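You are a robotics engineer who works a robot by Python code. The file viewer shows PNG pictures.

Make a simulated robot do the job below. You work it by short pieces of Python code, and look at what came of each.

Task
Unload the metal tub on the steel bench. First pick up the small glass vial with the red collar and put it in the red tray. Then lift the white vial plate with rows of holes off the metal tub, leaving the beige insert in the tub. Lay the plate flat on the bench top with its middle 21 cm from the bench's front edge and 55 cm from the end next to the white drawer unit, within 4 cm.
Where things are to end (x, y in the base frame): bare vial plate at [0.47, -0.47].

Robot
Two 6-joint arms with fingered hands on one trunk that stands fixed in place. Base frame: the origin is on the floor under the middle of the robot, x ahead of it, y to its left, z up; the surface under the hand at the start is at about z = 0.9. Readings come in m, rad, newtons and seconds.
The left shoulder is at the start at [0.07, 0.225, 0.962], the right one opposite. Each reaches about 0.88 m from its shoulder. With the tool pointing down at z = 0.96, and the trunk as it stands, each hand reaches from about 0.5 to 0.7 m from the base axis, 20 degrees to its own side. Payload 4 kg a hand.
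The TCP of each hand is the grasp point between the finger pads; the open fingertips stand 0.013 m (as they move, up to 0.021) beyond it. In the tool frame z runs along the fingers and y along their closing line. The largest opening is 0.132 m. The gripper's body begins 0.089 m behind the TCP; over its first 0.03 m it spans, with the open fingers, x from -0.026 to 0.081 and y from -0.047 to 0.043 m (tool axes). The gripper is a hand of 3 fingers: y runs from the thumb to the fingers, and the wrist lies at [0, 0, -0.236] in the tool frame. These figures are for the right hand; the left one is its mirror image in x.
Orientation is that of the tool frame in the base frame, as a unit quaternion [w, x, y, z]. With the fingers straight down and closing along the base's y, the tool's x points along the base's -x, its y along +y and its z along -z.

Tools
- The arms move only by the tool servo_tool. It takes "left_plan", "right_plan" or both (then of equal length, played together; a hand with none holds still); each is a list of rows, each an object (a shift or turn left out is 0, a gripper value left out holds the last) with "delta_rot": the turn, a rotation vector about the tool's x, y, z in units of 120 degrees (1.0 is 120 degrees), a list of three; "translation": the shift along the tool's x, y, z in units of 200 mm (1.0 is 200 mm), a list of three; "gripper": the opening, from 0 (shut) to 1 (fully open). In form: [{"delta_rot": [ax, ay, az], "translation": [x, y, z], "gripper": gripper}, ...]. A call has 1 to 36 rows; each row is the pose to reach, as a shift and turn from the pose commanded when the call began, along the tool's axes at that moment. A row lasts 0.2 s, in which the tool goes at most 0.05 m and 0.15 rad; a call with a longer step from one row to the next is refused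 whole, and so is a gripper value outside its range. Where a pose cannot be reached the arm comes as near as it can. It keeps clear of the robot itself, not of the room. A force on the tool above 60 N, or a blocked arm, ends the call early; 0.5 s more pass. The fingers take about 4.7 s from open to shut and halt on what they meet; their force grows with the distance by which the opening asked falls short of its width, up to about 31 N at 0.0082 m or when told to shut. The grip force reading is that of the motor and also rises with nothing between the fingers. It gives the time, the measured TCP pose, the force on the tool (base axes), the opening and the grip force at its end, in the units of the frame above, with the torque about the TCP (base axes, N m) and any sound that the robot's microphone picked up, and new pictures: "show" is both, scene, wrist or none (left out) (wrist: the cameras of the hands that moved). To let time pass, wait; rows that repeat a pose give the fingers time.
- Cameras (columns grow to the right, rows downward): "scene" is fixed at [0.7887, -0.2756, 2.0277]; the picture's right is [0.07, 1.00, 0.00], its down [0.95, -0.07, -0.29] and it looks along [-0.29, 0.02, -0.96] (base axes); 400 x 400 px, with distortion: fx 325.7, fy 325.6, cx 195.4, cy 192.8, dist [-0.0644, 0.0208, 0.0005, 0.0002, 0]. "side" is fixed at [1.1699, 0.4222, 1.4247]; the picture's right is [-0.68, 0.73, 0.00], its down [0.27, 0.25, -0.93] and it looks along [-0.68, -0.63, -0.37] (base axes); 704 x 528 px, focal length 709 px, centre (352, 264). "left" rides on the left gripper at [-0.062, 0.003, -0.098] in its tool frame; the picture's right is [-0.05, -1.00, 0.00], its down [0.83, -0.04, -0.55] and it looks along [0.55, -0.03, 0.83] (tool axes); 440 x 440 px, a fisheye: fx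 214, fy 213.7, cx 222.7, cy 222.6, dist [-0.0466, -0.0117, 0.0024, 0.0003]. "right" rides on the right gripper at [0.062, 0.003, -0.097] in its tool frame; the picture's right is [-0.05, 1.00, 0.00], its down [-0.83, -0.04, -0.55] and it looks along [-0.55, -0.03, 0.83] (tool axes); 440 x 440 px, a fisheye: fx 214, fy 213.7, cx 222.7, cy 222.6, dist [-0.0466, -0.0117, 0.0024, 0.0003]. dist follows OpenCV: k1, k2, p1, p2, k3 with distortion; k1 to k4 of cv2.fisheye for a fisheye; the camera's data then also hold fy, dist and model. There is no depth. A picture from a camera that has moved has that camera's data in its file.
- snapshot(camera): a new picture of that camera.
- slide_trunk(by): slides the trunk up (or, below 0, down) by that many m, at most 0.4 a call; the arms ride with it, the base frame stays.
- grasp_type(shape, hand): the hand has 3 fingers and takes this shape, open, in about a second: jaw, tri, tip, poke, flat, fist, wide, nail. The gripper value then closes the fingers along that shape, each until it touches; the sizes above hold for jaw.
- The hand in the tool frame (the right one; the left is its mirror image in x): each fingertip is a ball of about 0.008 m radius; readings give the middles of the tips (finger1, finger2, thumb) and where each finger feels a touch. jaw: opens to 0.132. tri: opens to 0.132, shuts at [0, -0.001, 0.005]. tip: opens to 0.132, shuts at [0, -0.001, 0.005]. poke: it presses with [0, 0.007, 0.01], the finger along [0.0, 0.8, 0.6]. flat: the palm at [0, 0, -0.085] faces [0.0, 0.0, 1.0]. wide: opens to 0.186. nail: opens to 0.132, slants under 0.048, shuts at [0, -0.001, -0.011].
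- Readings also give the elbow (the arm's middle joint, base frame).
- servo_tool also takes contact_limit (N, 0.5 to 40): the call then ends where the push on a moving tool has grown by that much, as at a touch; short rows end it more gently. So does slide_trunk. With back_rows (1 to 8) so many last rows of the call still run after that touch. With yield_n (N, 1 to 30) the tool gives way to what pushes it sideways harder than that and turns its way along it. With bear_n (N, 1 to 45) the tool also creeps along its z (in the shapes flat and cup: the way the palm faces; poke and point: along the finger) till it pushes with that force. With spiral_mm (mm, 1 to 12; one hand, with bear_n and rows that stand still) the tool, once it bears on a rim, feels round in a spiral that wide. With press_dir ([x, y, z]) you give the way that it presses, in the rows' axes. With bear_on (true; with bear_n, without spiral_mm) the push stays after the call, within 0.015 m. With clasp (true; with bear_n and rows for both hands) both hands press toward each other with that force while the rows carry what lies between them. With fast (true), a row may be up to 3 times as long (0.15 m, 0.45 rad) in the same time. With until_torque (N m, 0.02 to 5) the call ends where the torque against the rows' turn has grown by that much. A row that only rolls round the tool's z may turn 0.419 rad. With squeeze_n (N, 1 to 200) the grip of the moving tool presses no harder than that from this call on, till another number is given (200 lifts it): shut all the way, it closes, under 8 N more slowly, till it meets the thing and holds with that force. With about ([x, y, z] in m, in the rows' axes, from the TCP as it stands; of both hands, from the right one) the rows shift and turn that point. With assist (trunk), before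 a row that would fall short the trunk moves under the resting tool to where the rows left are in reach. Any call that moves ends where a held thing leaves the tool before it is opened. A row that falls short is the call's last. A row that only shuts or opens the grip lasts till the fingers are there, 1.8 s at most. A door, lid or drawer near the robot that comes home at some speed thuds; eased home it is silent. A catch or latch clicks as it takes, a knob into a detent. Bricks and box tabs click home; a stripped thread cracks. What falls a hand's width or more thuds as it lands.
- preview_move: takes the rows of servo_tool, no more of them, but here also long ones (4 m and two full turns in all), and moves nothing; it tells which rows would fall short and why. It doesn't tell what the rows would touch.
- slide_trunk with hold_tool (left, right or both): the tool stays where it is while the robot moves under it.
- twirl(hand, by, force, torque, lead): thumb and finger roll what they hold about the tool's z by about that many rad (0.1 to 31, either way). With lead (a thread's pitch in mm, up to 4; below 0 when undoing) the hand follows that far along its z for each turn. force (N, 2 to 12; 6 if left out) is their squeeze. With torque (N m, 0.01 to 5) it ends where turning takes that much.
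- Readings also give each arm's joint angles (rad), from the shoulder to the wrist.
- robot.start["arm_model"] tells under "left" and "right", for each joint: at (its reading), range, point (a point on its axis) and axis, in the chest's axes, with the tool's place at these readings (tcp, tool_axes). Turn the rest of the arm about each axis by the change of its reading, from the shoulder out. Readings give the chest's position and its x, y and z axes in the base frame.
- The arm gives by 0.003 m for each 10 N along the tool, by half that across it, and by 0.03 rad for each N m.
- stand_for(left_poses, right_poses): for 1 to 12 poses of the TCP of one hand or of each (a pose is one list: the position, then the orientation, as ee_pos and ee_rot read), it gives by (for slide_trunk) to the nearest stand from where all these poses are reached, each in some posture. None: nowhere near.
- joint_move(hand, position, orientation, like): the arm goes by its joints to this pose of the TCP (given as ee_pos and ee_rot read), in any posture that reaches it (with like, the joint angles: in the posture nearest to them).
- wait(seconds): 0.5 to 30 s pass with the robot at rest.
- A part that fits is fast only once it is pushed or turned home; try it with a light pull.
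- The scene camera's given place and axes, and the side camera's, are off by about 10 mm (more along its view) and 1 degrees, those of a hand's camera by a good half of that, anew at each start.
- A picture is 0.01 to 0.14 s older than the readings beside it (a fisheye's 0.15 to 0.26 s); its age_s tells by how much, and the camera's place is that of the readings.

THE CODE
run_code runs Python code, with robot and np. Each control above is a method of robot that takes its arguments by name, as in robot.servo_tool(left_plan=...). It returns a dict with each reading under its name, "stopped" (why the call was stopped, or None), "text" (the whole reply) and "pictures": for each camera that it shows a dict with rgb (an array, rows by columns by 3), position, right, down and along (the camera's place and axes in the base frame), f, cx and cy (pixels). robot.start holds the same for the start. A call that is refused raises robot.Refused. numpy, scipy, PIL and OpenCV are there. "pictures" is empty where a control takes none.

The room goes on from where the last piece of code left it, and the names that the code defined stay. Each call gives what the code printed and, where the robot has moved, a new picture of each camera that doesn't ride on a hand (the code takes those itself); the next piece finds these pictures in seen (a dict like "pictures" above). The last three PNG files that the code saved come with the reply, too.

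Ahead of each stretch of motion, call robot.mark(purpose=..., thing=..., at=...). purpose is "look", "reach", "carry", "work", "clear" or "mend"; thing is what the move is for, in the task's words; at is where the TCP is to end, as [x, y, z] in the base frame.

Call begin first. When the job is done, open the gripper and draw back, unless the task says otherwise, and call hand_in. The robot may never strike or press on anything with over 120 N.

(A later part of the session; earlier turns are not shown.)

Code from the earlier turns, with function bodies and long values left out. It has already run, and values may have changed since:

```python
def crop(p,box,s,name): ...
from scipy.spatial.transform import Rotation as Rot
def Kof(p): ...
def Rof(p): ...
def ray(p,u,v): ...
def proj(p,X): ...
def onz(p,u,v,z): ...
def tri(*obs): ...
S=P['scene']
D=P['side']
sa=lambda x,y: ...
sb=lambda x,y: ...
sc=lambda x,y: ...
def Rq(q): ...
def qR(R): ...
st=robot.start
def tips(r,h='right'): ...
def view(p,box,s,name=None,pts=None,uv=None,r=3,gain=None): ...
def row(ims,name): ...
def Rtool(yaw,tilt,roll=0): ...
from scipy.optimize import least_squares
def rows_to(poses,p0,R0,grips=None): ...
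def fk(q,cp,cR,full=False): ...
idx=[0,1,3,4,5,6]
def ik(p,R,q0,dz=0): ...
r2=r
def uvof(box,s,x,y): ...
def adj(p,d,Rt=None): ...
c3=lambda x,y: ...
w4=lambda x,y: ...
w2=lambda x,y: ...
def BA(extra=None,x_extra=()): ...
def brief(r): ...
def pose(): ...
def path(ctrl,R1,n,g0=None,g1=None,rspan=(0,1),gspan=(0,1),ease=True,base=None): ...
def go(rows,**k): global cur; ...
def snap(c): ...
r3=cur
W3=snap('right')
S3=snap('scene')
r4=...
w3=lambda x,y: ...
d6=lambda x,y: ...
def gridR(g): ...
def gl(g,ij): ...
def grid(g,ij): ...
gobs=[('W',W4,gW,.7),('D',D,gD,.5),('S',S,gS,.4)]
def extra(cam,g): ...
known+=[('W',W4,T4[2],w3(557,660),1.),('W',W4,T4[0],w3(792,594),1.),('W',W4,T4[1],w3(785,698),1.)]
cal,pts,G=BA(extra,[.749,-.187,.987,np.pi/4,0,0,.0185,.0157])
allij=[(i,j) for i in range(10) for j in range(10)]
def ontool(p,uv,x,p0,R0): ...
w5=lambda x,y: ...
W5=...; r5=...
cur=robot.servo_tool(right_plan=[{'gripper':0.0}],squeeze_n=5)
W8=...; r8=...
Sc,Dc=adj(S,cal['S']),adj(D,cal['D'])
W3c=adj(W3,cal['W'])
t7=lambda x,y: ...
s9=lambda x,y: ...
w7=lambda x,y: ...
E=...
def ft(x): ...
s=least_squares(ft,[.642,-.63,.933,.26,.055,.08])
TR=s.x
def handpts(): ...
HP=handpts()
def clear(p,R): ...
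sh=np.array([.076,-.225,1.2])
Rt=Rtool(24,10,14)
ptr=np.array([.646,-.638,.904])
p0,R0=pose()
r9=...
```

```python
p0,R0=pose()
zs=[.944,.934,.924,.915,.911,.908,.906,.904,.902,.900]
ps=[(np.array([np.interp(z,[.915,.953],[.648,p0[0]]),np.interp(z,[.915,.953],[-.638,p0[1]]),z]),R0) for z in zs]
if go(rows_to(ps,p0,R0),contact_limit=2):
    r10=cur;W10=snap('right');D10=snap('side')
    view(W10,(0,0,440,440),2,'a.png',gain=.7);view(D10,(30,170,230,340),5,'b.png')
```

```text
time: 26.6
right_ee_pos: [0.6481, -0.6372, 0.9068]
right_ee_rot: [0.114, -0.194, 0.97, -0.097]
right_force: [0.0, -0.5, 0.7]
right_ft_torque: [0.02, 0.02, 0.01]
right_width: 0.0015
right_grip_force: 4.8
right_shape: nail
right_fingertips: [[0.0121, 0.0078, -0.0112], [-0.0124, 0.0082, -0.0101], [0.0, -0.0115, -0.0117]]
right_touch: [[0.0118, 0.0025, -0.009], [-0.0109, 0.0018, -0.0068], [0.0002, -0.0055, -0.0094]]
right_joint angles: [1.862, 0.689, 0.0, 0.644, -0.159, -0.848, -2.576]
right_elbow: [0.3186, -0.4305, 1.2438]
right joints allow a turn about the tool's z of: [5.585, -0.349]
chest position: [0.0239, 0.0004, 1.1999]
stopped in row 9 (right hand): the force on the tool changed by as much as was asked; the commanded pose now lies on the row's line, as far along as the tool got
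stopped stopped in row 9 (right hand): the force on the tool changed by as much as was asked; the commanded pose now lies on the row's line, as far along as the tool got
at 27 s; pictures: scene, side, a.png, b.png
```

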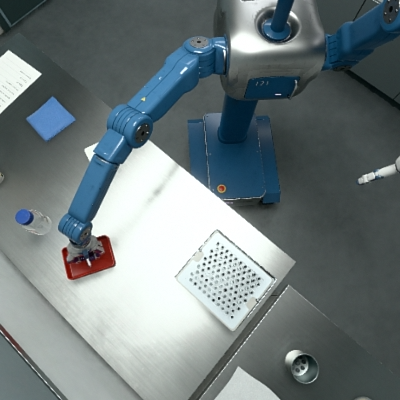

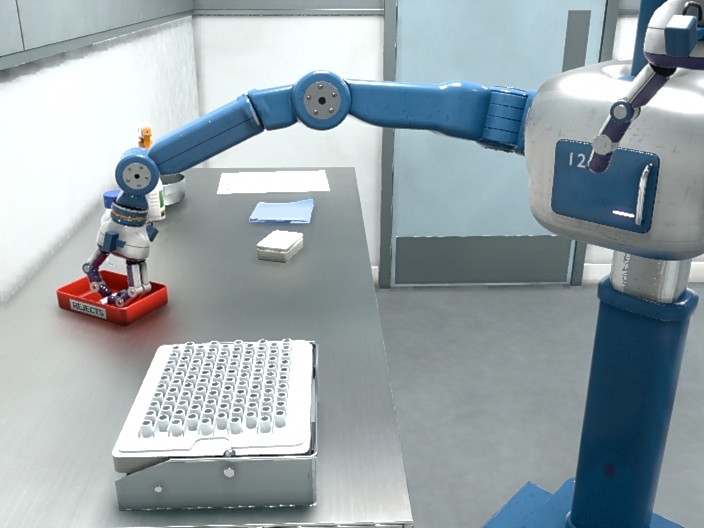

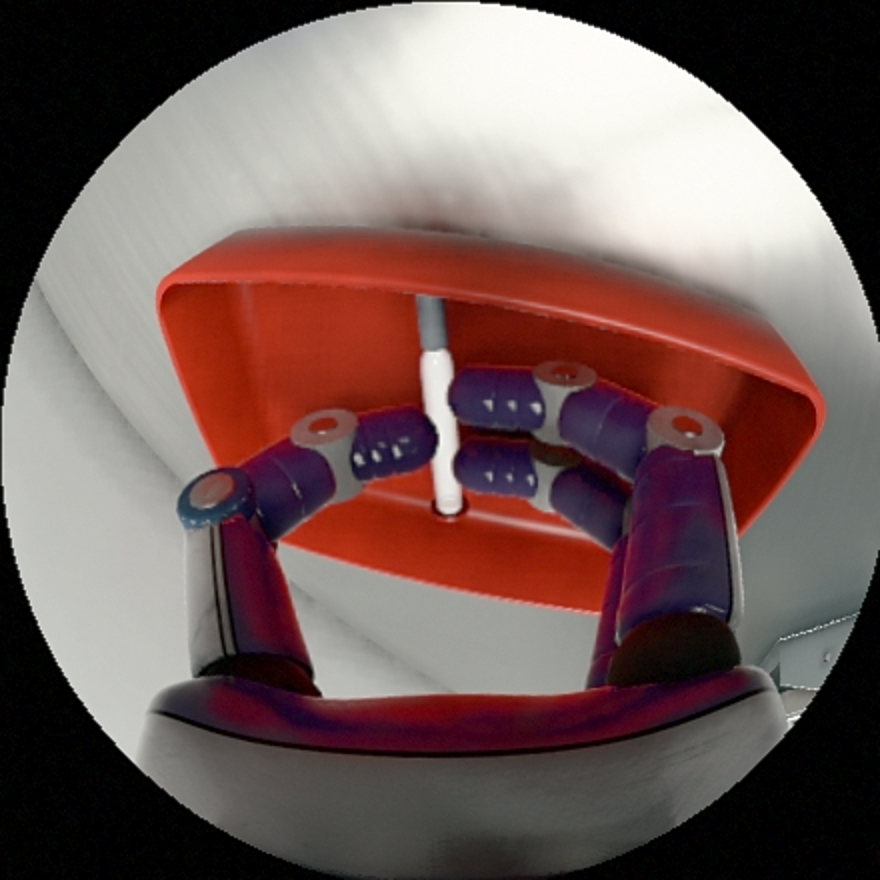

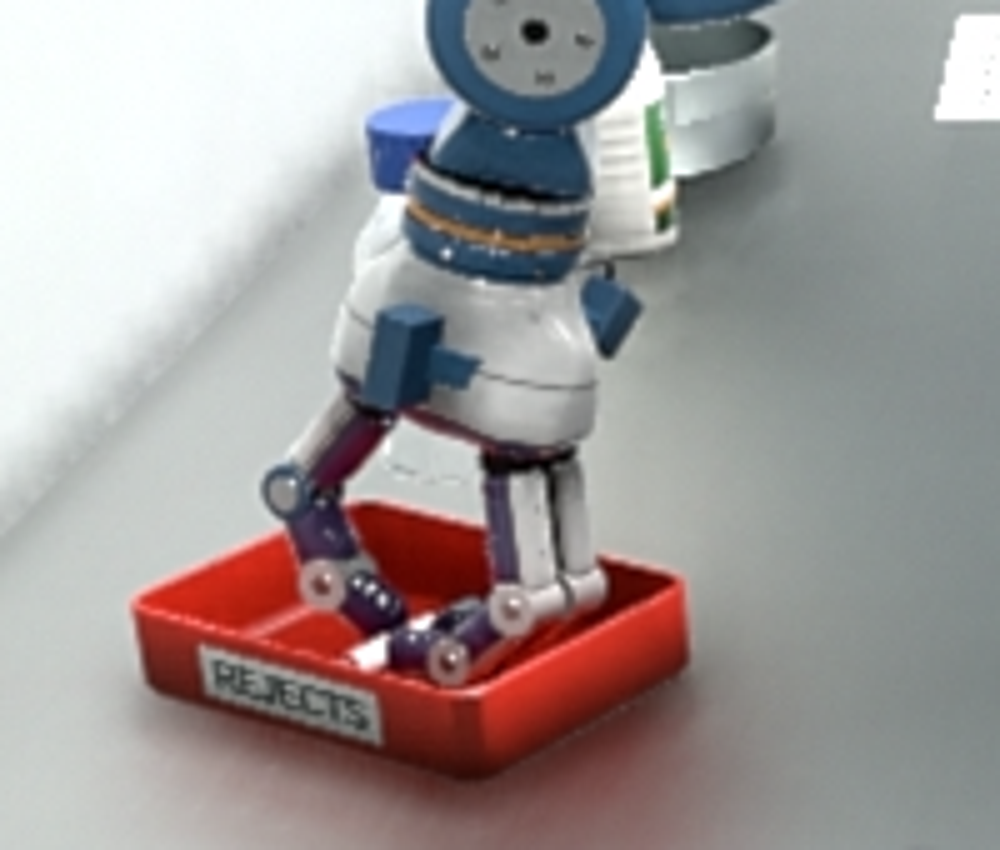

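```python
robot.mark(purpose='clear',thing='small glass vial with the red collar',at=[0.643,-0.63,0.98])
p0,R0=pose()
ps=[(p0,R0),(p0,R0)]+[(p0+np.array([-.06,.08,1])*h,R0) for h in(.006,.02,.045,.072)]
if go(rows_to(ps,p0,R0,[.14]*6)):
    r11=cur;W11=snap('right');D11=snap('side')
    view(W11,(0,0,440,440),2,'a.png',gain=.7);view(D11,(30,170,230,340),5,'b.png')
p0,R0=pose()
S3c=adj(S3,cal['S'])
view(S3,(70,130,130,185),10,'c.png')
for t in(10,11,12,13):
  for yaw in (45,35,25):
    ps=[([.745,-.19,1.04],Rtool(45,t)),([.751,-.183,.968],Rtool(45,t)),([.745,-.19,1.04],Rtool(45,t)),([.475,-.465,1.0],Rtool(yaw,t)),([.475,-.465,.90],Rtool(yaw,t))]
    print(t,yaw,robot.preview_move(right_plan=rows_to(ps,p0,R0))['text'].split('\n')[0][:160], ik([.455,-.465,.91],Rtool(yaw,t),cur['right_joint angles'])[0])
```

```text
time: 29.2
right_ee_pos: [0.6435, -0.6332, 0.9769]
right_ee_rot: [0.112, -0.194, 0.97, -0.096]
right_force: [-0.2, -0.4, -0.3]
right_ft_torque: [-0.02, 0.01, 0.03]
right_width: 0.0189
right_grip_force: 0.1
right_shape: nail
right_fingertips: [[0.0123, 0.0165, -0.0101], [-0.0123, 0.0172, -0.0117], [0.0002, -0.0194, -0.0125]]
right_joint angles: [2.084, 0.71, 0.0, 0.761, -0.328, -0.92, -2.498]
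right_elbow: [0.2981, -0.438, 1.2957]
right joints allow a turn about the tool's z of: [5.411, -0.349]
chest position: [0.0241, 0.0002, 1.1999]
stopped None
10 45 right hand would fall short: row 1, 2, 3 (row 1: the arm is stretched; short by 0.008 m and 0.0 rad; another posture of the arm reaches the last pose; with assi [ 2.7551  1.2863  0.      1.7973 -1.2749 -0.9841 -2.1694]
10 35 right hand would fall short: row 1, 2, 3 (row 1: the arm is stretched; short by 0.008 m and 0.0 rad; another posture of the arm reaches the last pose; with assi [ 2.7961  1.3365  0.      1.827  -1.366  -1.0141 -1.9433]
10 25 right hand would fall short: row 1, 2, 3 (row 1: the arm is stretched; short by 0.008 m and 0.0 rad; another posture of the arm reaches the last pose; with assi [ 2.8284  1.3765  0.      1.8546 -1.4466 -1.0434 -1.7221]
11 45 right hand would fall short: row 2 (row 2: the arm is stretched; short by 0.012 m and 0.0 rad; another posture of the arm reaches the last pose; with assist the [ 2.7873  1.3333  0.      1.799  -1.3052 -1.0108 -2.1697]
11 35 right hand would fall short: row 2 (row 2: the arm is stretched; short by 0.012 m and 0.0 rad; another posture of the arm reaches the last pose; with assist the [ 2.846   1.4069  0.      1.8316 -1.4181 -1.063  -1.9395]
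11 25 right hand would fall short: row 2 (row 2: the arm is stretched; short by 0.012 m and 0.0 rad; another posture of the arm reaches the last pose; with assist the [ 2.908   1.4874  0.      1.862  -1.5305 -1.1332 -1.7176]
12 45 every row is in reach [ 2.8281  1.3907  0.      1.8006 -1.3442 -1.0484 -2.1687]
12 35 every row is in reach [ 2.9671  1.5681  0.      1.8358 -1.5395 -1.2052 -1.9329]
12 25 every row is in reach [ 2.9671  1.5686  0.      1.8612 -1.5867 -1.2028 -1.7216]
13 45 every row is in reach [ 2.8915  1.4759  0.      1.8019 -1.4061 -1.1144 -2.1644]
13 35 every row is in reach [ 2.9671  1.5708  0.      1.8301 -1.5323 -1.1983 -1.9418]
13 25 every row is in reach [ 2.9668  1.5709  0.      1.8579 -1.5838 -1.1952 -1.7266]
at 29 s; pictures: scene, side, a.png, b.png, c.png
```

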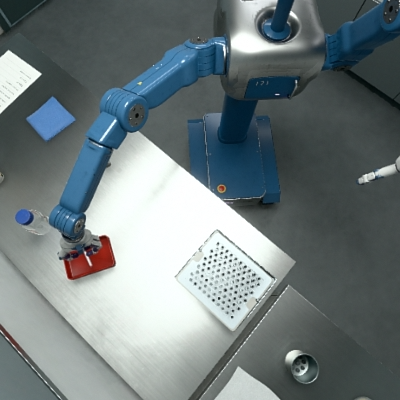

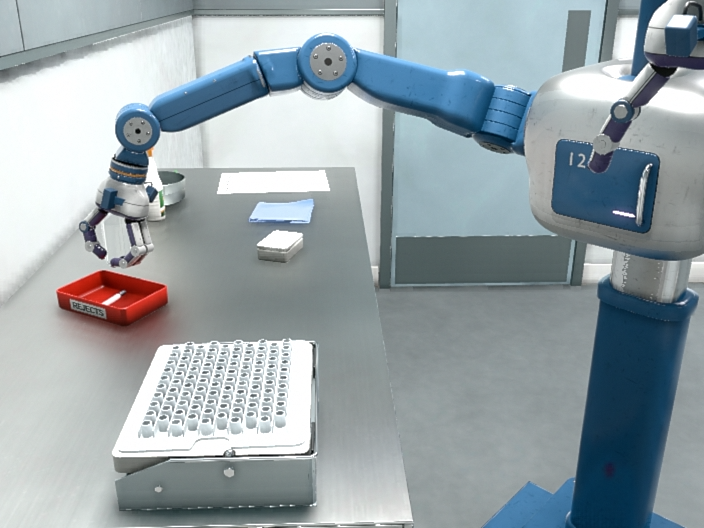

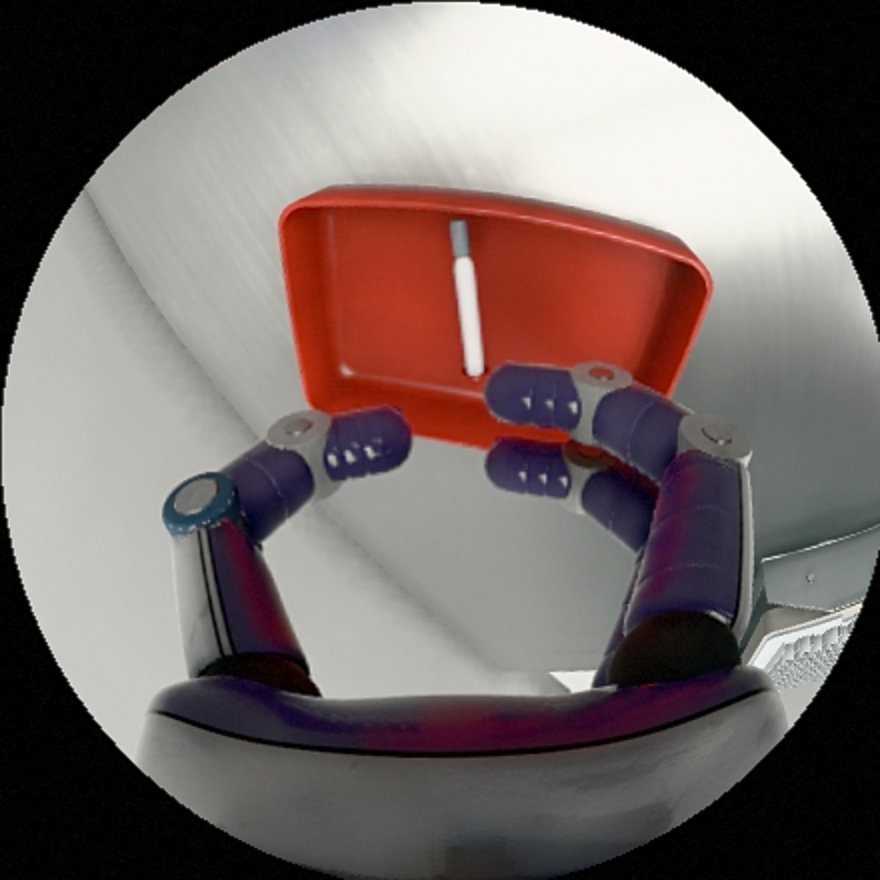

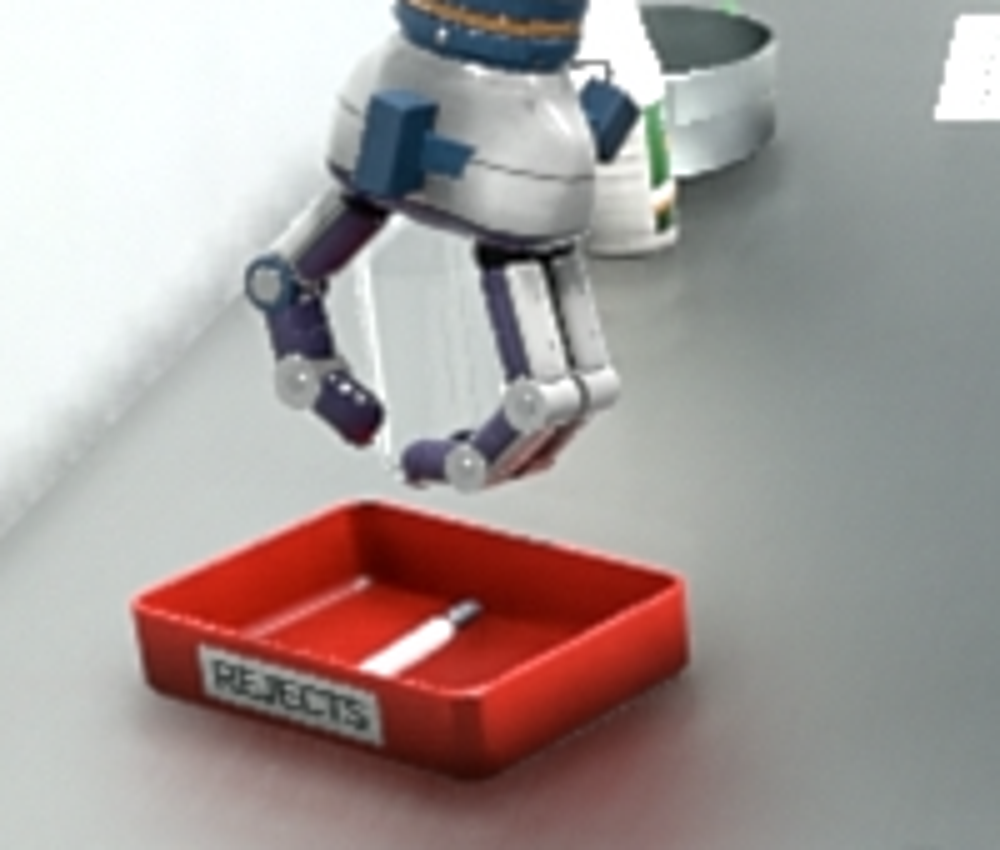

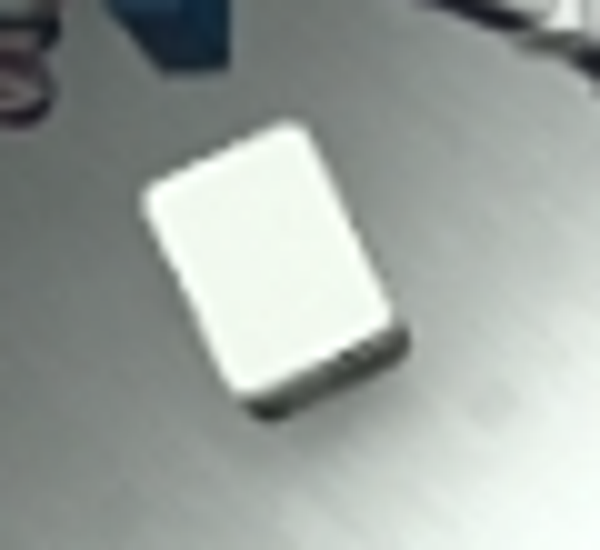

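```python
recs=[st,r2,r3,r4,r5,r8,r9,r10,r11]
def ff(x):
    o=[x[:6]/.02*.001,x[6:9]/.03*.001,x[9:12]/.03*.001]
    for r in recs:
        q=np.array(r['right_joint angles']);q[idx]+=x[:6]
        a,b=fk(q,np.array(r['chest position'])+x[6:9],Rot.from_rotvec(x[9:12]).as_matrix()@np.array(r['chest axes']).T)
        o+=[a-r['right_ee_pos'],.2*Rot.from_matrix(b.T@Rq(r['right_ee_rot'])).as_rotvec()]
    return np.concatenate(o)
s=least_squares(ff,np.zeros(12));print(s.x,abs(s.fun).max());KX=s.x
cp=np.array(cur['chest position'])+KX[6:9];cR=Rot.from_rotvec(KX[9:12]).as_matrix()@np.array(cur['chest axes']).T
for t in (12,13):
  q=cur['right_joint angles']
  for p in [[.745,-.19,1.04],[.751,-.183,.968],[.65,-.29,1.03],[.55,-.39,1.02],[.49,-.45,.99],[.475,-.465,.96],[.475,-.465,.92],[.475,-.465,.90],[.475,-.465,1.02]]:
    q,e=ik(p,Rtool(45,t),q);qq=q.copy();qq[idx]-=KX[:6];print(t,p,qq,round(e,4))
for xy in[(297,118),(140,193),(238,402),(400,320)]:print('box',onz(S3c,*uvof((70,130),10,*xy),.925))
print('box base',onz(S3c,*uvof((70,130),10,262,420),.9),onz(S3c,*uvof((70,130),10,410,348),.9))
# bench edges
e1=onz(Sc,*sc(385,370)[1:],.9);e2=onz(Sc,*sb(1088,374)[1:],.9);e3=onz(Sc,*sc(565,1197)[1:],.9);print(e1,e2,e3)
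u=(e1-e2)/np.linalg.norm(e1-e2);v=(e3-e2)/np.linalg.norm(e3-e2);print(u,v,e2+.55*u+.21*v)
W8c=adj(W8,cal['W']);D11c=adj(D11,cal['D'])
Rg=gridR(G)
mk=[G[:3]+Rg@[x,y,z] for x,y in[(.115,.1),(.115,-.1),(-.115,.1),(-.115,-.1),(0,.1),(.115,.05),(.115,-.05),(.0884+.006,-.0711),(.0884+.006,-.0395),(.079+.006,.0711)] for z in(-.016,)]
view(D11c,(105,390,325,475),6,'a.png',pts=np.r_[mk,grid(G,allij)],r=2,gain=2.5);view(W8c,(50,40,400,290),4,'b.png',pts=np.r_[mk,grid(G,allij)],r=2)
```

```text
[-0.0061 -0.0007  0.0023  0.0004  0.0031  0.0014  0.0173 -0.0008 -0.0002  0.0006  0.014  -0.0007] 0.0014236301144131547
12 [0.745, -0.19, 1.04] [ 2.0562 -0.0017  0.      0.7019  0.1589 -1.1901 -2.4052] 0.0
12 [0.751, -0.183, 0.968] [ 1.9286 -0.0135  0.      0.6787  0.1691 -1.0855 -2.4134] 0.0
12 [0.65, -0.29, 1.03] [ 2.3979  0.2391  0.      1.3592 -0.0012 -0.8842 -2.5348] 0.0
12 [0.55, -0.39, 1.02] [ 2.6744  0.6846  0.      1.6878 -0.5508 -0.8423 -2.3781] 0.0
12 [0.49, -0.45, 0.99] [ 2.9162  1.1709  0.      1.7933 -1.1056 -1.0732 -2.1913] 0.0
12 [0.475, -0.465, 0.96] [ 2.9732  1.3623  0.      1.7979 -1.2905 -1.1751 -2.1657] 0.0022
12 [0.475, -0.465, 0.92] [ 2.8608  1.3652  0.      1.7972 -1.3159 -1.0585 -2.1725] 0.0
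12 [0.475, -0.465, 0.9] [ 2.7623  1.3123  0.      1.786  -1.2743 -0.9542 -2.1934] 0.0
12 [0.475, -0.465, 1.02] [ 2.9732  1.1599  0.      1.74   -1.0588 -1.1927 -2.2419] 0.011
13 [0.745, -0.19, 1.04] [ 2.0724  0.0032  0.      0.7364  0.1725 -1.161  -2.4179] 0.0
13 [0.751, -0.183, 0.968] [ 1.9447 -0.0087  0.      0.7141  0.1851 -1.0557 -2.4287] 0.0
13 [0.65, -0.29, 1.03] [ 2.4045  0.2485  0.      1.3723  0.0083 -0.8676 -2.5474] 0.0
13 [0.55, -0.39, 1.02] [ 2.6829  0.7019  0.      1.6943 -0.5561 -0.8341 -2.3809] 0.0
13 [0.49, -0.45, 0.99] [ 2.9395  1.2064  0.      1.7962 -1.1279 -1.0875 -2.1881] 0.0
13 [0.475, -0.465, 0.96] [ 2.9732  1.3671  0.      1.7904 -1.2806 -1.1711 -2.1778] 0.0042
13 [0.475, -0.465, 0.92] [ 2.9118  1.4348  0.      1.7987 -1.3653 -1.1088 -2.1689] 0.0
13 [0.475, -0.465, 0.9] [ 2.7966  1.3619  0.      1.7873 -1.3071 -0.9834 -2.1936] 0.0
13 [0.475, -0.465, 1.02] [ 2.9732  1.1663  0.      1.7326 -1.0498 -1.1906 -2.2536] 0.0128
box [ 0.2156 -0.6031  0.925 ]
box [ 0.2423 -0.6614  0.925 ]
box [ 0.3291 -0.622   0.925 ]
box [ 0.3009 -0.563   0.925 ]
box base [ 0.3265 -0.6205  0.9   ] [ 0.3014 -0.5654  0.9   ]
[ 0.1311 -0.4995  0.9   ] [0.7031 0.0687 0.9   ] [ 1.0953 -0.3247  0.9   ]
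[-0.7094 -0.7048  0.    ] [ 0.7059 -0.7083  0.    ] [ 0.4612 -0.4676  0.9   ]
at 29 s; pictures: a.png, b.png
```

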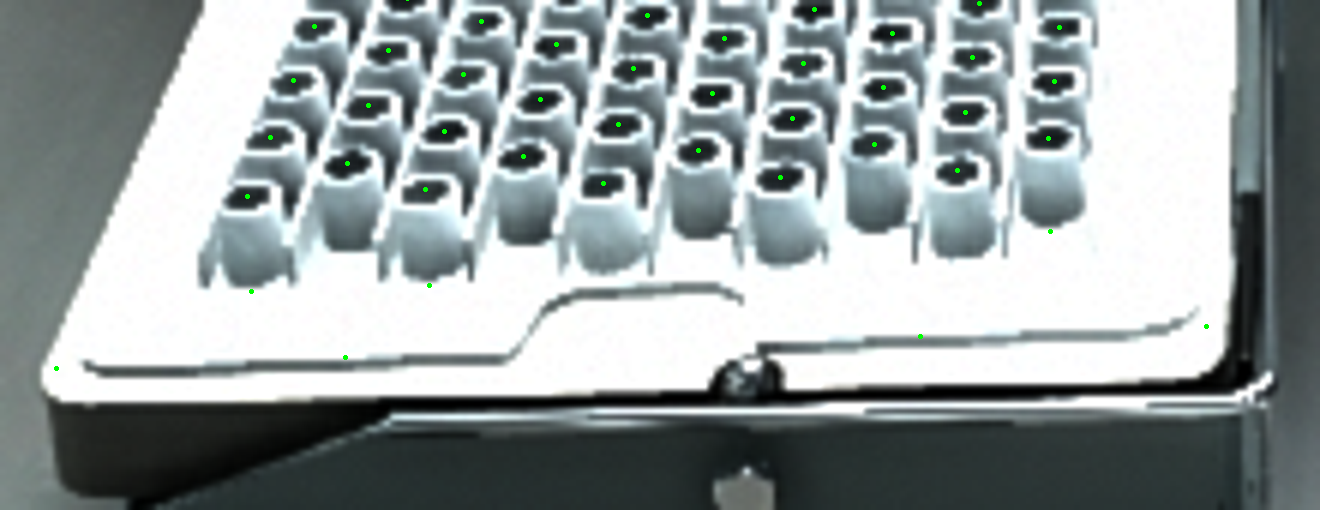

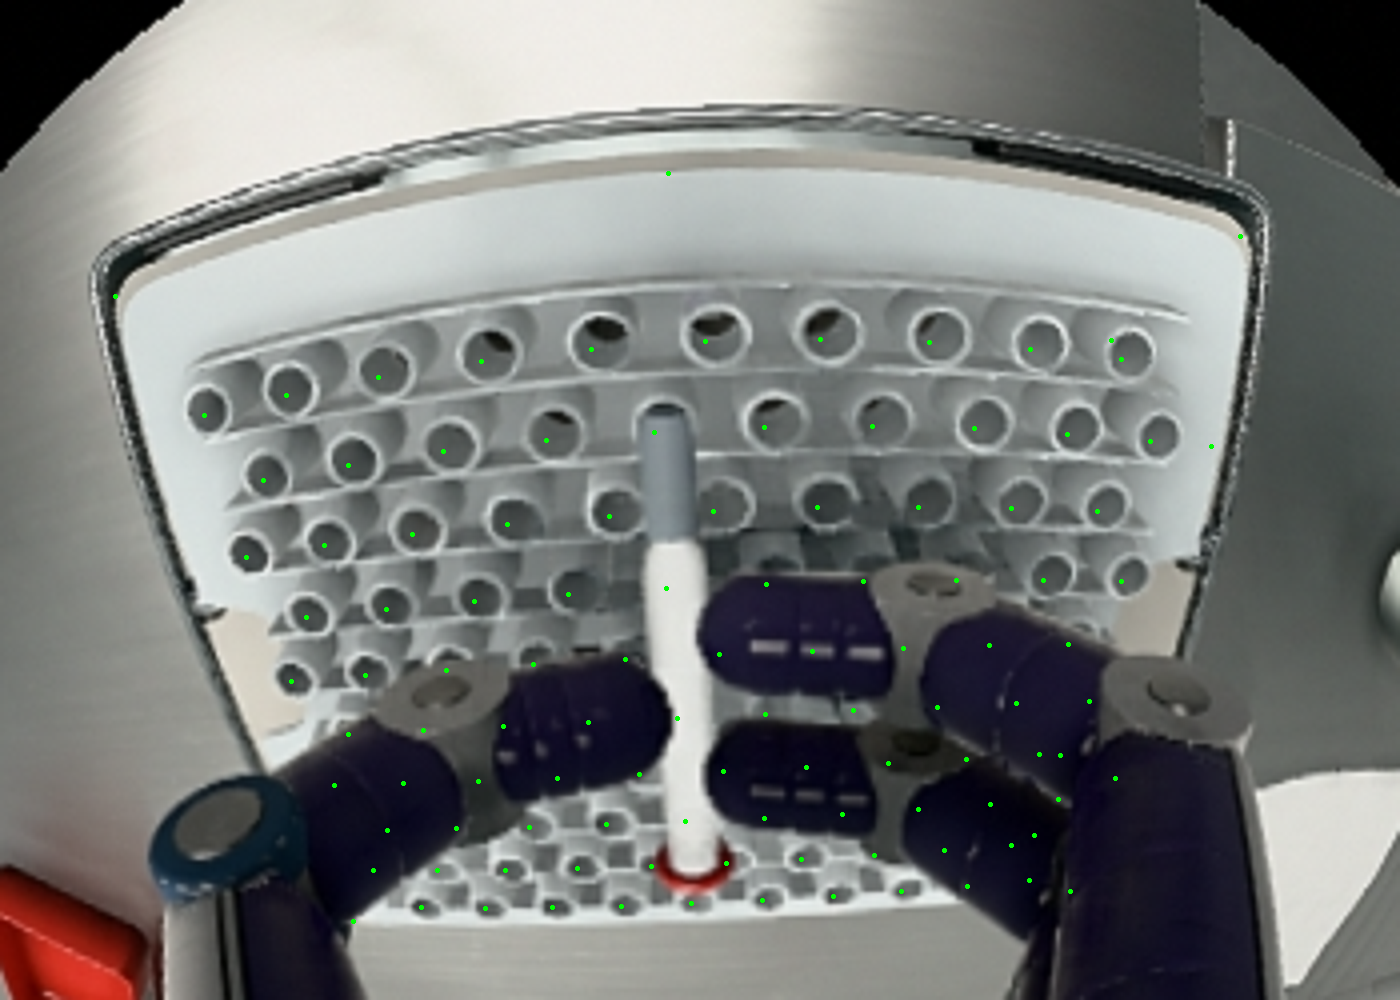

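```python
Rp=Rtool(45,12,-1);print(Rp)
robot.mark(purpose='reach',thing='white vial plate with rows of holes',at=[0.751,-0.183,0.972])
if go(path([[.64,-.56,1.06],[.70,-.30,1.08],[.745,-.189,1.03]],Rp,17,g0=.14,g1=1.0)):
    cur=robot.grasp_type(shape='wide',hand='right');brief(cur)
    r12=cur;W12=snap('right');D12=snap('side')
    mk=np.r_[tips(cur),grid(G,allij)]
    view(adj(W12,cal['W']),(0,0,440,440),3,'a.png',pts=mk,gain=.7,r=2);view(adj(D12,cal['D']),(110,230,330,470),5,'b.png',pts=mk,r=2)
```

```text
[[-0.6917 -0.7096  0.1347]
 [-0.6917  0.7044  0.1593]
 [-0.2079  0.0171 -0.978 ]]
time: 33.0
right_ee_pos: [0.7469, -0.1868, 1.0276]
right_ee_rot: [0.086, -0.382, 0.919, 0.045]
right_force: [-0.5, 0.5, 0.0]
right_ft_torque: [0.0, 0.02, -0.02]
right_width: 0.1321
right_grip_force: 0.0
right_shape: nail
right_fingertips: [[0.0115, 0.0731, 0.0065], [-0.0124, 0.0745, 0.0048], [0.0002, -0.0753, 0.0042]]
right_joint angles: [2.005, -0.005, 0.0, 0.637, 0.159, -1.227, -2.398]
right_elbow: [0.376, -0.2223, 1.3085]
right joints allow a turn about the tool's z of: [5.236, -0.524]
chest position: [0.0239, 0.0005, 1.1999]
stopped None
time: 33.9
right_ee_pos: [0.7464, -0.1869, 1.0292]
right_ee_rot: [0.087, -0.382, 0.919, 0.044]
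right_force: [1.2, 0.3, -0.4]
right_ft_torque: [-0.01, 0.02, -0.02]
right_width: 0.1854
right_grip_force: 0.1
right_shape: wide
right_fingertips: [[0.0118, 0.1019, -0.0112], [-0.0118, 0.1023, -0.0109], [-0.0002, -0.1013, -0.0147]]
right_joint angles: [2.005, -0.005, 0.0, 0.637, 0.161, -1.225, -2.4]
right_elbow: [0.3759, -0.2258, 1.3115]
chest position: [0.0241, 0.0003, 1.1999]
at 34 s; pictures: scene, side, a.png, b.png
```

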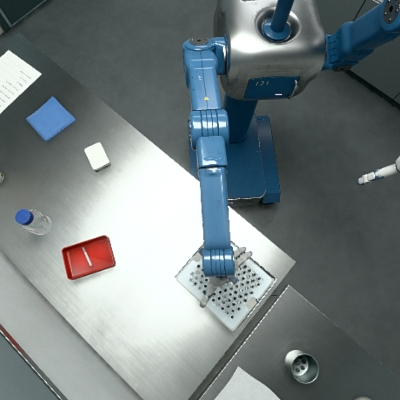

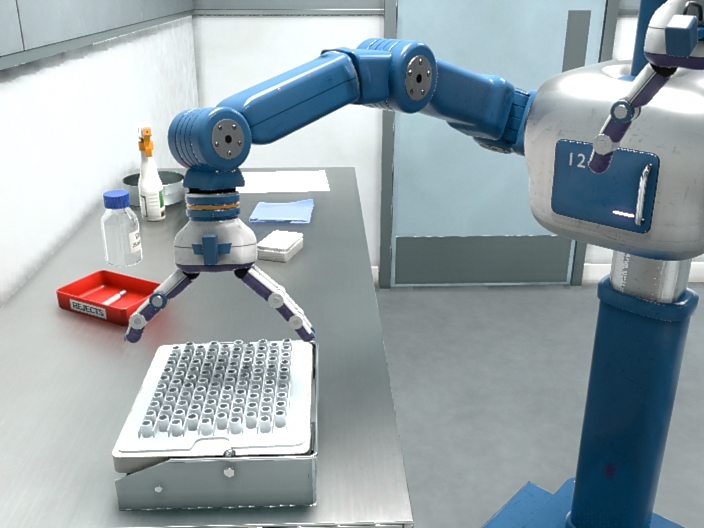

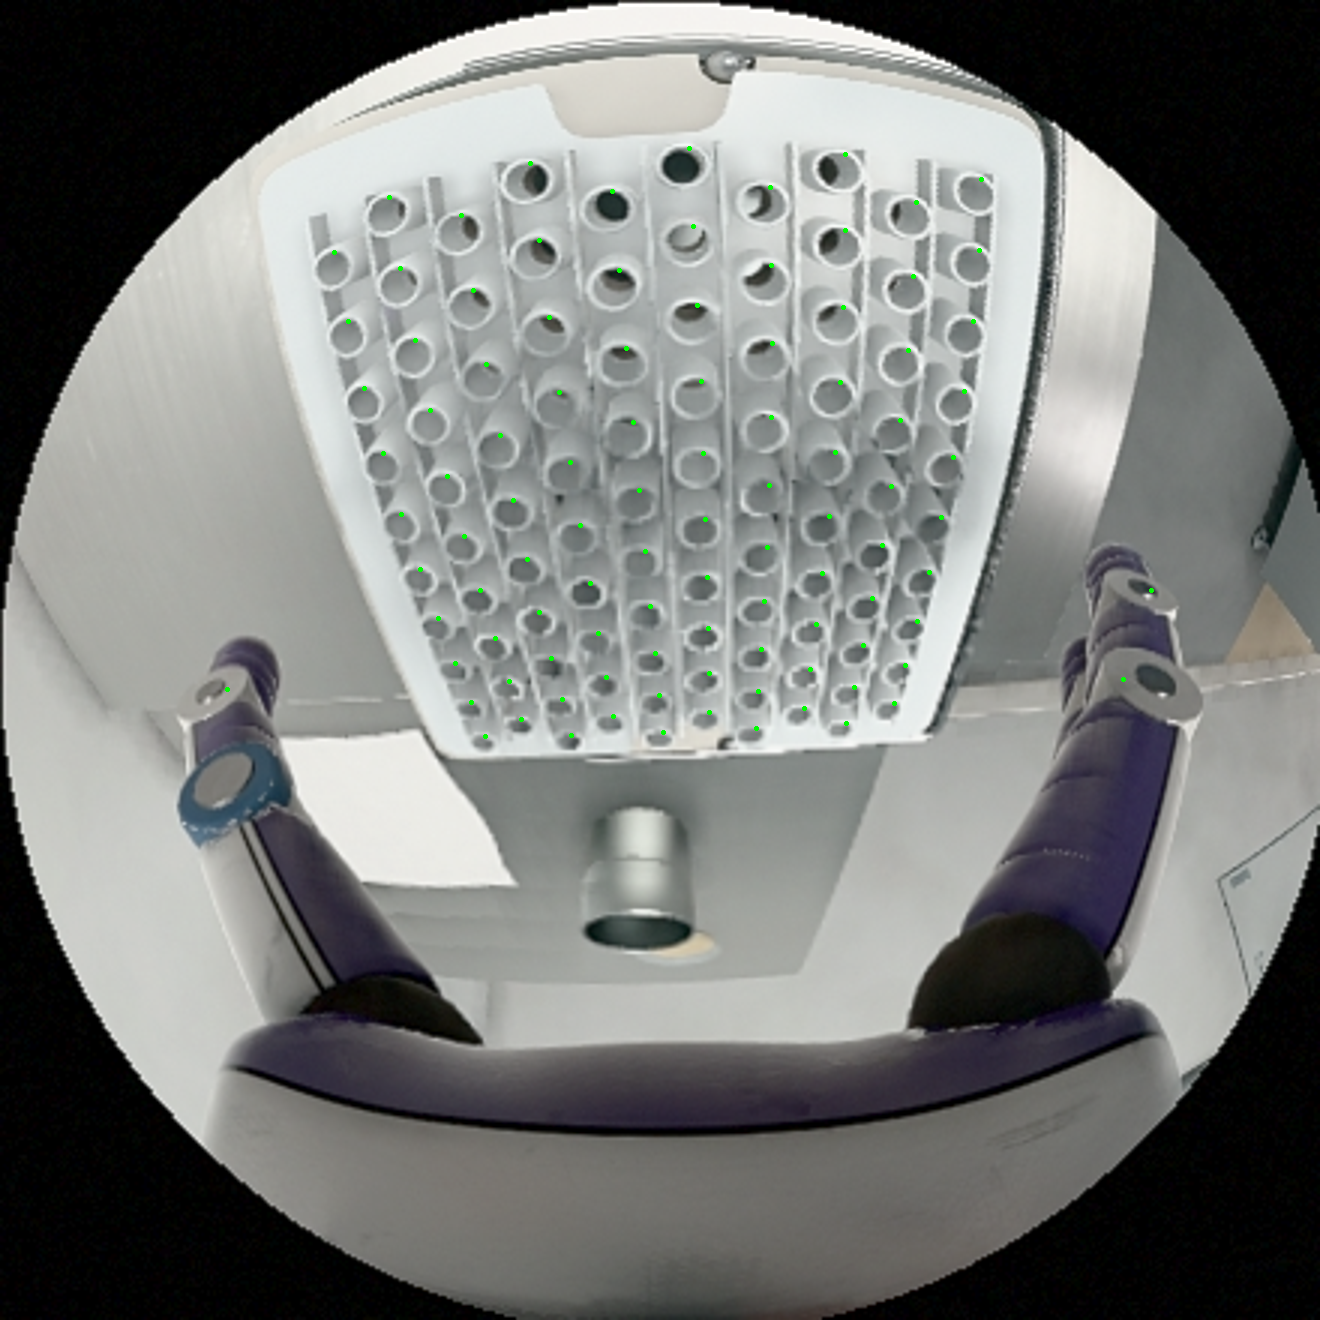

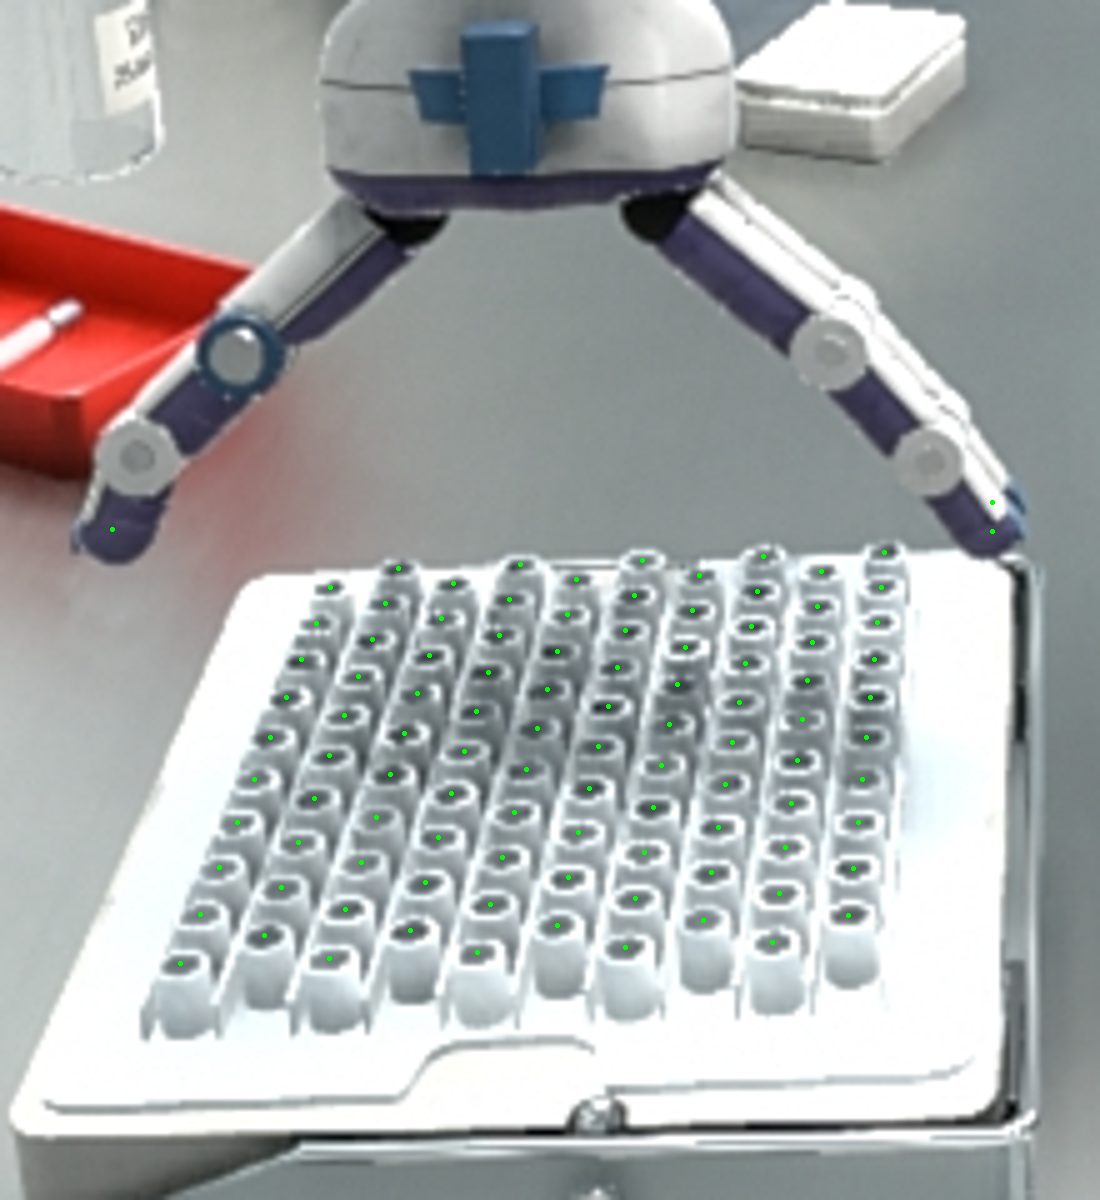

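```python
g12=[((0,9),(332,268)),((1,9),(346,336)),((2,9),(364,402)),((3,9),(382,466)),((5,9),(419,579)),((0,8),(386,214)),((0,6),(526,180)),((0,4),(684,165)),((0,2),(840,171)),((0,0),(974,193)),((1,0),(971,263)),((2,0),(965,335)),((3,0),(956,404)),((5,0),(934,527)),((2,4),(692,321)),((4,4),(698,468)),((6,4),(701,587)),((5,1),(875,555)),((5,6),(577,537)),((6,6),(587,593)),((9,9),(483,742)),((9,5),(659,738)),((9,0),(888,711)),((9,4),(705,719)),((7,2),(809,633))]
g12=[(a,w3(*b)) for a,b in g12]
g8=[((0,0),(208,409)),((1,0),(291,389)),((2,0),(385,370)),((3,0),(489,354)),((4,0),(601,341)),((5,0),(716,334)),((6,0),(831,333)),((7,0),(941,336)),((8,0),(1041,343)),((9,0),(1131,353)),((0,2),(250,553)),((3,2),(513,518)),((6,2),(828,503)),((9,2),(1106,508)),((0,4),(295,678)),((9,3),(1129,577)),((0,9),(424,907)),((3,9),(627,906)),((7,9),(906,887))]
g8=[(a,uvof((50,40),4,*b)) for a,b in g8]
g5=[((0,0),(51,331)),((1,0),(139,307)),((2,0),(243,284)),((3,0),(362,263)),((4,0),(495,247)),((6,0),(773,235)),((7,0),(904,240)),((8,0),(1018,251)),((9,0),(1118,265)),((0,2),(106,491)),((4,2),(517,450)),((9,2),(1080,439)),((0,4),(163,627)),((3,6),(463,731)),((6,6),(744,721)),((4,9),(614,856))]
g5=[(a,uvof((70,70),4,*b)) for a,b in g5]
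gobs=gobs[:3]+[('W',W12,g12,.7),('W',W8,g8,1.),('W',W5,g5,.7)]
T12=tips(r12);d5=lambda x,y:uvof((110,230),5,x,y)
known+=[('D',D12,T12[2],d5(116,528),.6),('D',D12,T12[1],d5(985,524),.6),('W',W12,T12[2],w3(245,668),1.),('W',W12,T12[0],w3(1117,573),1.)]
cal,pts,G=BA(extra,G);print(np.degrees(G[3:6]))
mk=np.r_[tips(cur),grid(G,allij)]
view(adj(W12,cal['W']),(0,0,440,440),3,'a.png',pts=mk,gain=.7,r=2)
```

```text
rms 1.0704095790432602 max 7.042731562720746
{'S': array([-0.0075,  0.0002, -0.0001,  0.0092,  0.0037, -0.0025]), 'D': array([-0.0071, -0.001 , -0.0116, -0.0042,  0.0038, -0.0029]), 'W': array([-0.0006,  0.007 , -0.0116, -0.0042,  0.0017,  0.0097])}
collar [ 0.7512 -0.1867  0.9936] [0.0006 0.0007 0.0009]
tip [ 0.6997 -0.1356  0.9926] [0.0006 0.0007 0.0014]
bench [0.7056 0.0727 0.8989] [0.0018 0.0016 0.0023]
t1 [ 0.5726 -0.5673  0.9254] [0.0021 0.0024 0.0033]
t2 [ 0.6749 -0.539   0.9347] [0.0022 0.0023 0.003 ]
t3 [ 0.7146 -0.6883  0.9329] [0.0022 0.0029 0.0033]
t4 [ 0.6126 -0.7184  0.9318] [0.0032 0.0047 0.0052]
cap [ 0.5201 -0.808   1.0389] [0.0017 0.0029 0.0023]
neck [ 0.7113 -0.147   0.9931] [0.0005 0.0006 0.001 ]
[ 0.7474 -0.1851  0.9869  0.785  -0.0037  0.0229  0.0186  0.0159] [0.0001 0.0001 0.0003 0.0018 0.0019 0.0025 0.     0.    ]
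[44.9767 -0.2142  1.3142]
at 34 s; pictures: a.png
```

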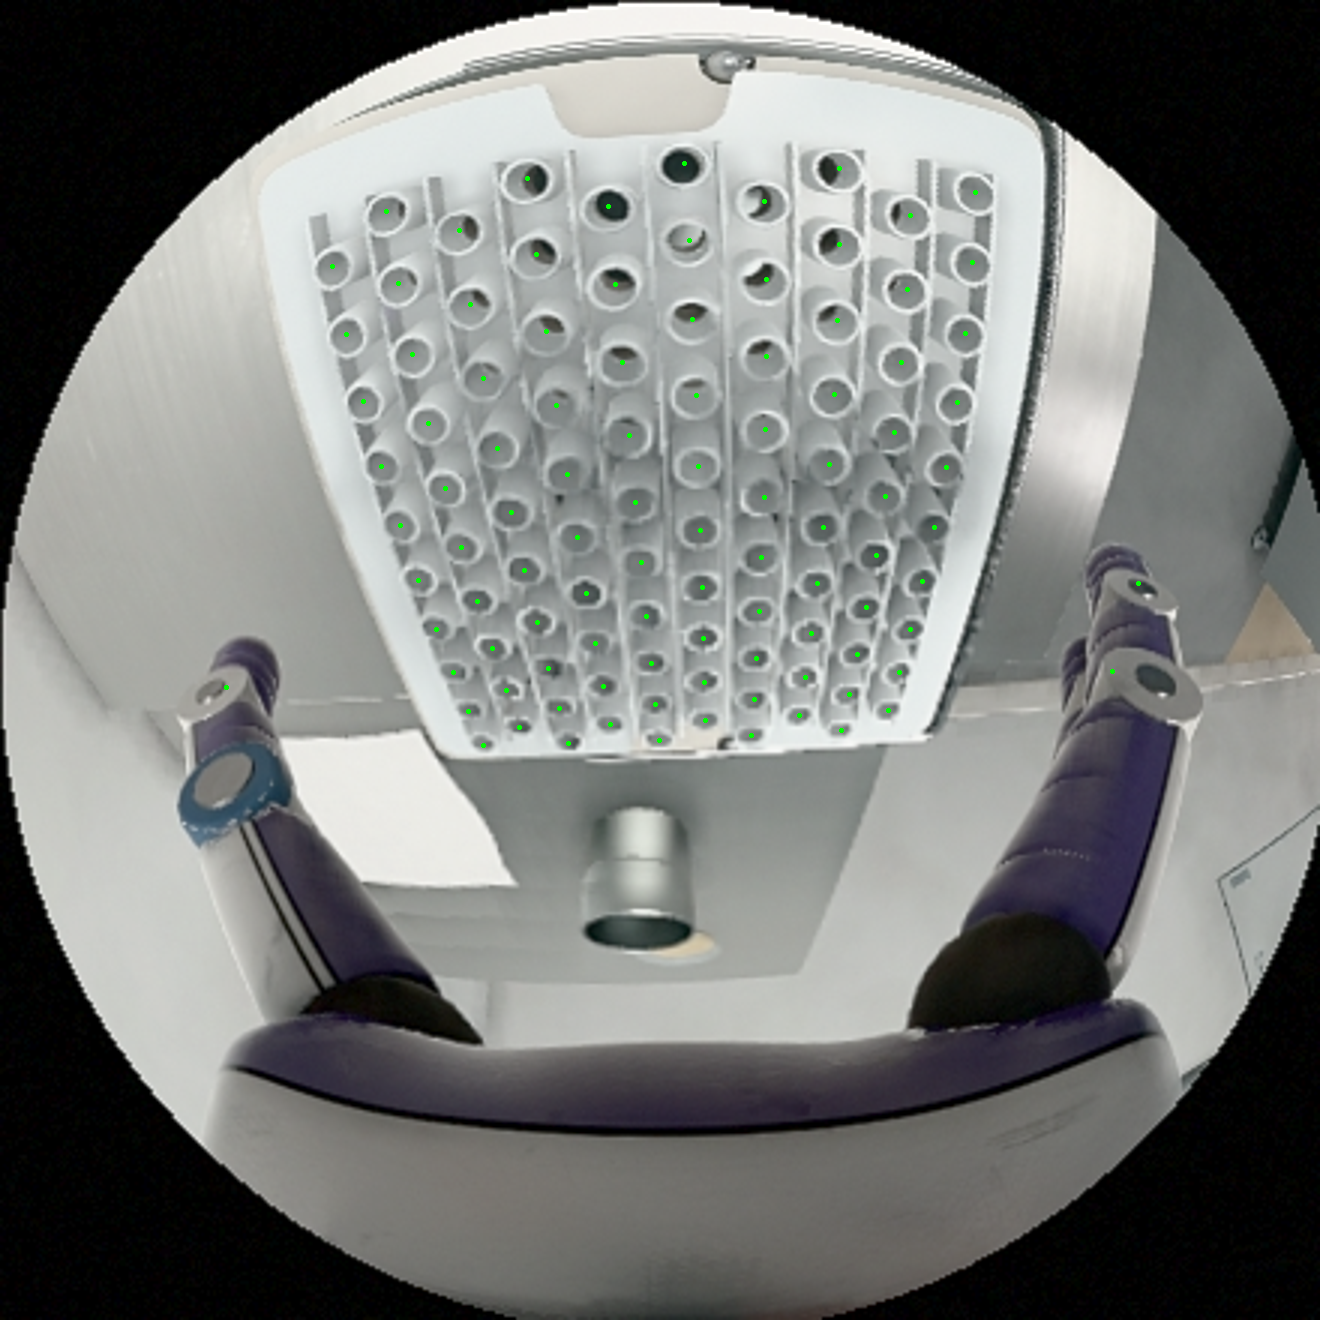

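```python
known=known[:-2]
cal,pts,G=BA(extra,G);print(np.degrees(G[3:6]));Rg=gridR(G)
def ing(X): return (np.array(X)-G[:3])@Rg
pg=G[:3]+Rg@[.0055,0,0]
if go(path([[pg[0],pg[1],.992]],Rp,4,g1=.9)):
    r13=cur;W13=snap('right');D13=snap('side')
    print(ing(tips(cur)))
    mk=np.r_[tips(cur),grid(G,allij)]
    view(adj(W13,cal['W']),(0,0,440,440),3,'a.png',pts=mk,gain=.7,r=2);view(adj(D13,cal['D']),(120,270,320,450),6,'b.png',pts=mk[:3],r=2)
```

```text
rms 0.820292724823393 max 5.09568180244753
{'S': array([-0.0076,  0.0014,  0.0008,  0.0102,  0.004 , -0.0017]), 'D': array([-0.0092,  0.0007, -0.0113, -0.0033,  0.0059, -0.0048]), 'W': array([-0.0003,  0.0065, -0.0095, -0.0006,  0.    ,  0.0109])}
collar [ 0.7512 -0.1867  0.9923] [0.0006 0.0007 0.0009]
tip [ 0.7    -0.1357  0.9917] [0.0006 0.0007 0.0014]
bench [0.7054 0.0725 0.8976] [0.0018 0.0016 0.0023]
t1 [ 0.5716 -0.5675  0.9235] [0.0021 0.0024 0.0033]
t2 [ 0.674  -0.5394  0.9324] [0.0022 0.0023 0.003 ]
t3 [ 0.7136 -0.6888  0.9303] [0.0023 0.0029 0.0034]
t4 [ 0.6118 -0.7185  0.9301] [0.0032 0.0047 0.0052]
cap [ 0.5192 -0.8082  1.0371] [0.0017 0.0029 0.0023]
neck [ 0.7116 -0.147   0.9921] [0.0005 0.0006 0.001 ]
[ 0.7475 -0.1851  0.9855  0.783  -0.0013  0.0263  0.0185  0.0159] [0.0001 0.0001 0.0004 0.0019 0.0019 0.0026 0.     0.    ]
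[44.8599 -0.077   1.5047]
time: 35.2
right_ee_pos: [0.7513, -0.1813, 0.9922]
right_ee_rot: [0.093, -0.382, 0.918, 0.047]
right_force: [1.3, -0.4, 0.4]
right_ft_torque: [0.02, 0.04, 0.03]
right_width: 0.1679
right_grip_force: 0.1
right_shape: wide
right_fingertips: [[0.0113, 0.0905, -0.0046], [-0.0121, 0.0901, -0.0052], [0.0, -0.0918, -0.0066]]
right_joint angles: [1.95, -0.01, 0.0, 0.644, 0.176, -1.154, -2.409]
right_elbow: [0.3805, -0.2226, 1.2922]
right joints allow a turn about the tool's z of: [5.236, -0.524]
chest position: [0.0242, 0.0004, 1.1999]
stopped None
[[-0.0073  0.0906  0.0078]
 [ 0.0155  0.0904  0.0132]
 [ 0.0047 -0.0916  0.0141]]
at 35 s; pictures: scene, side, a.png, b.png
```

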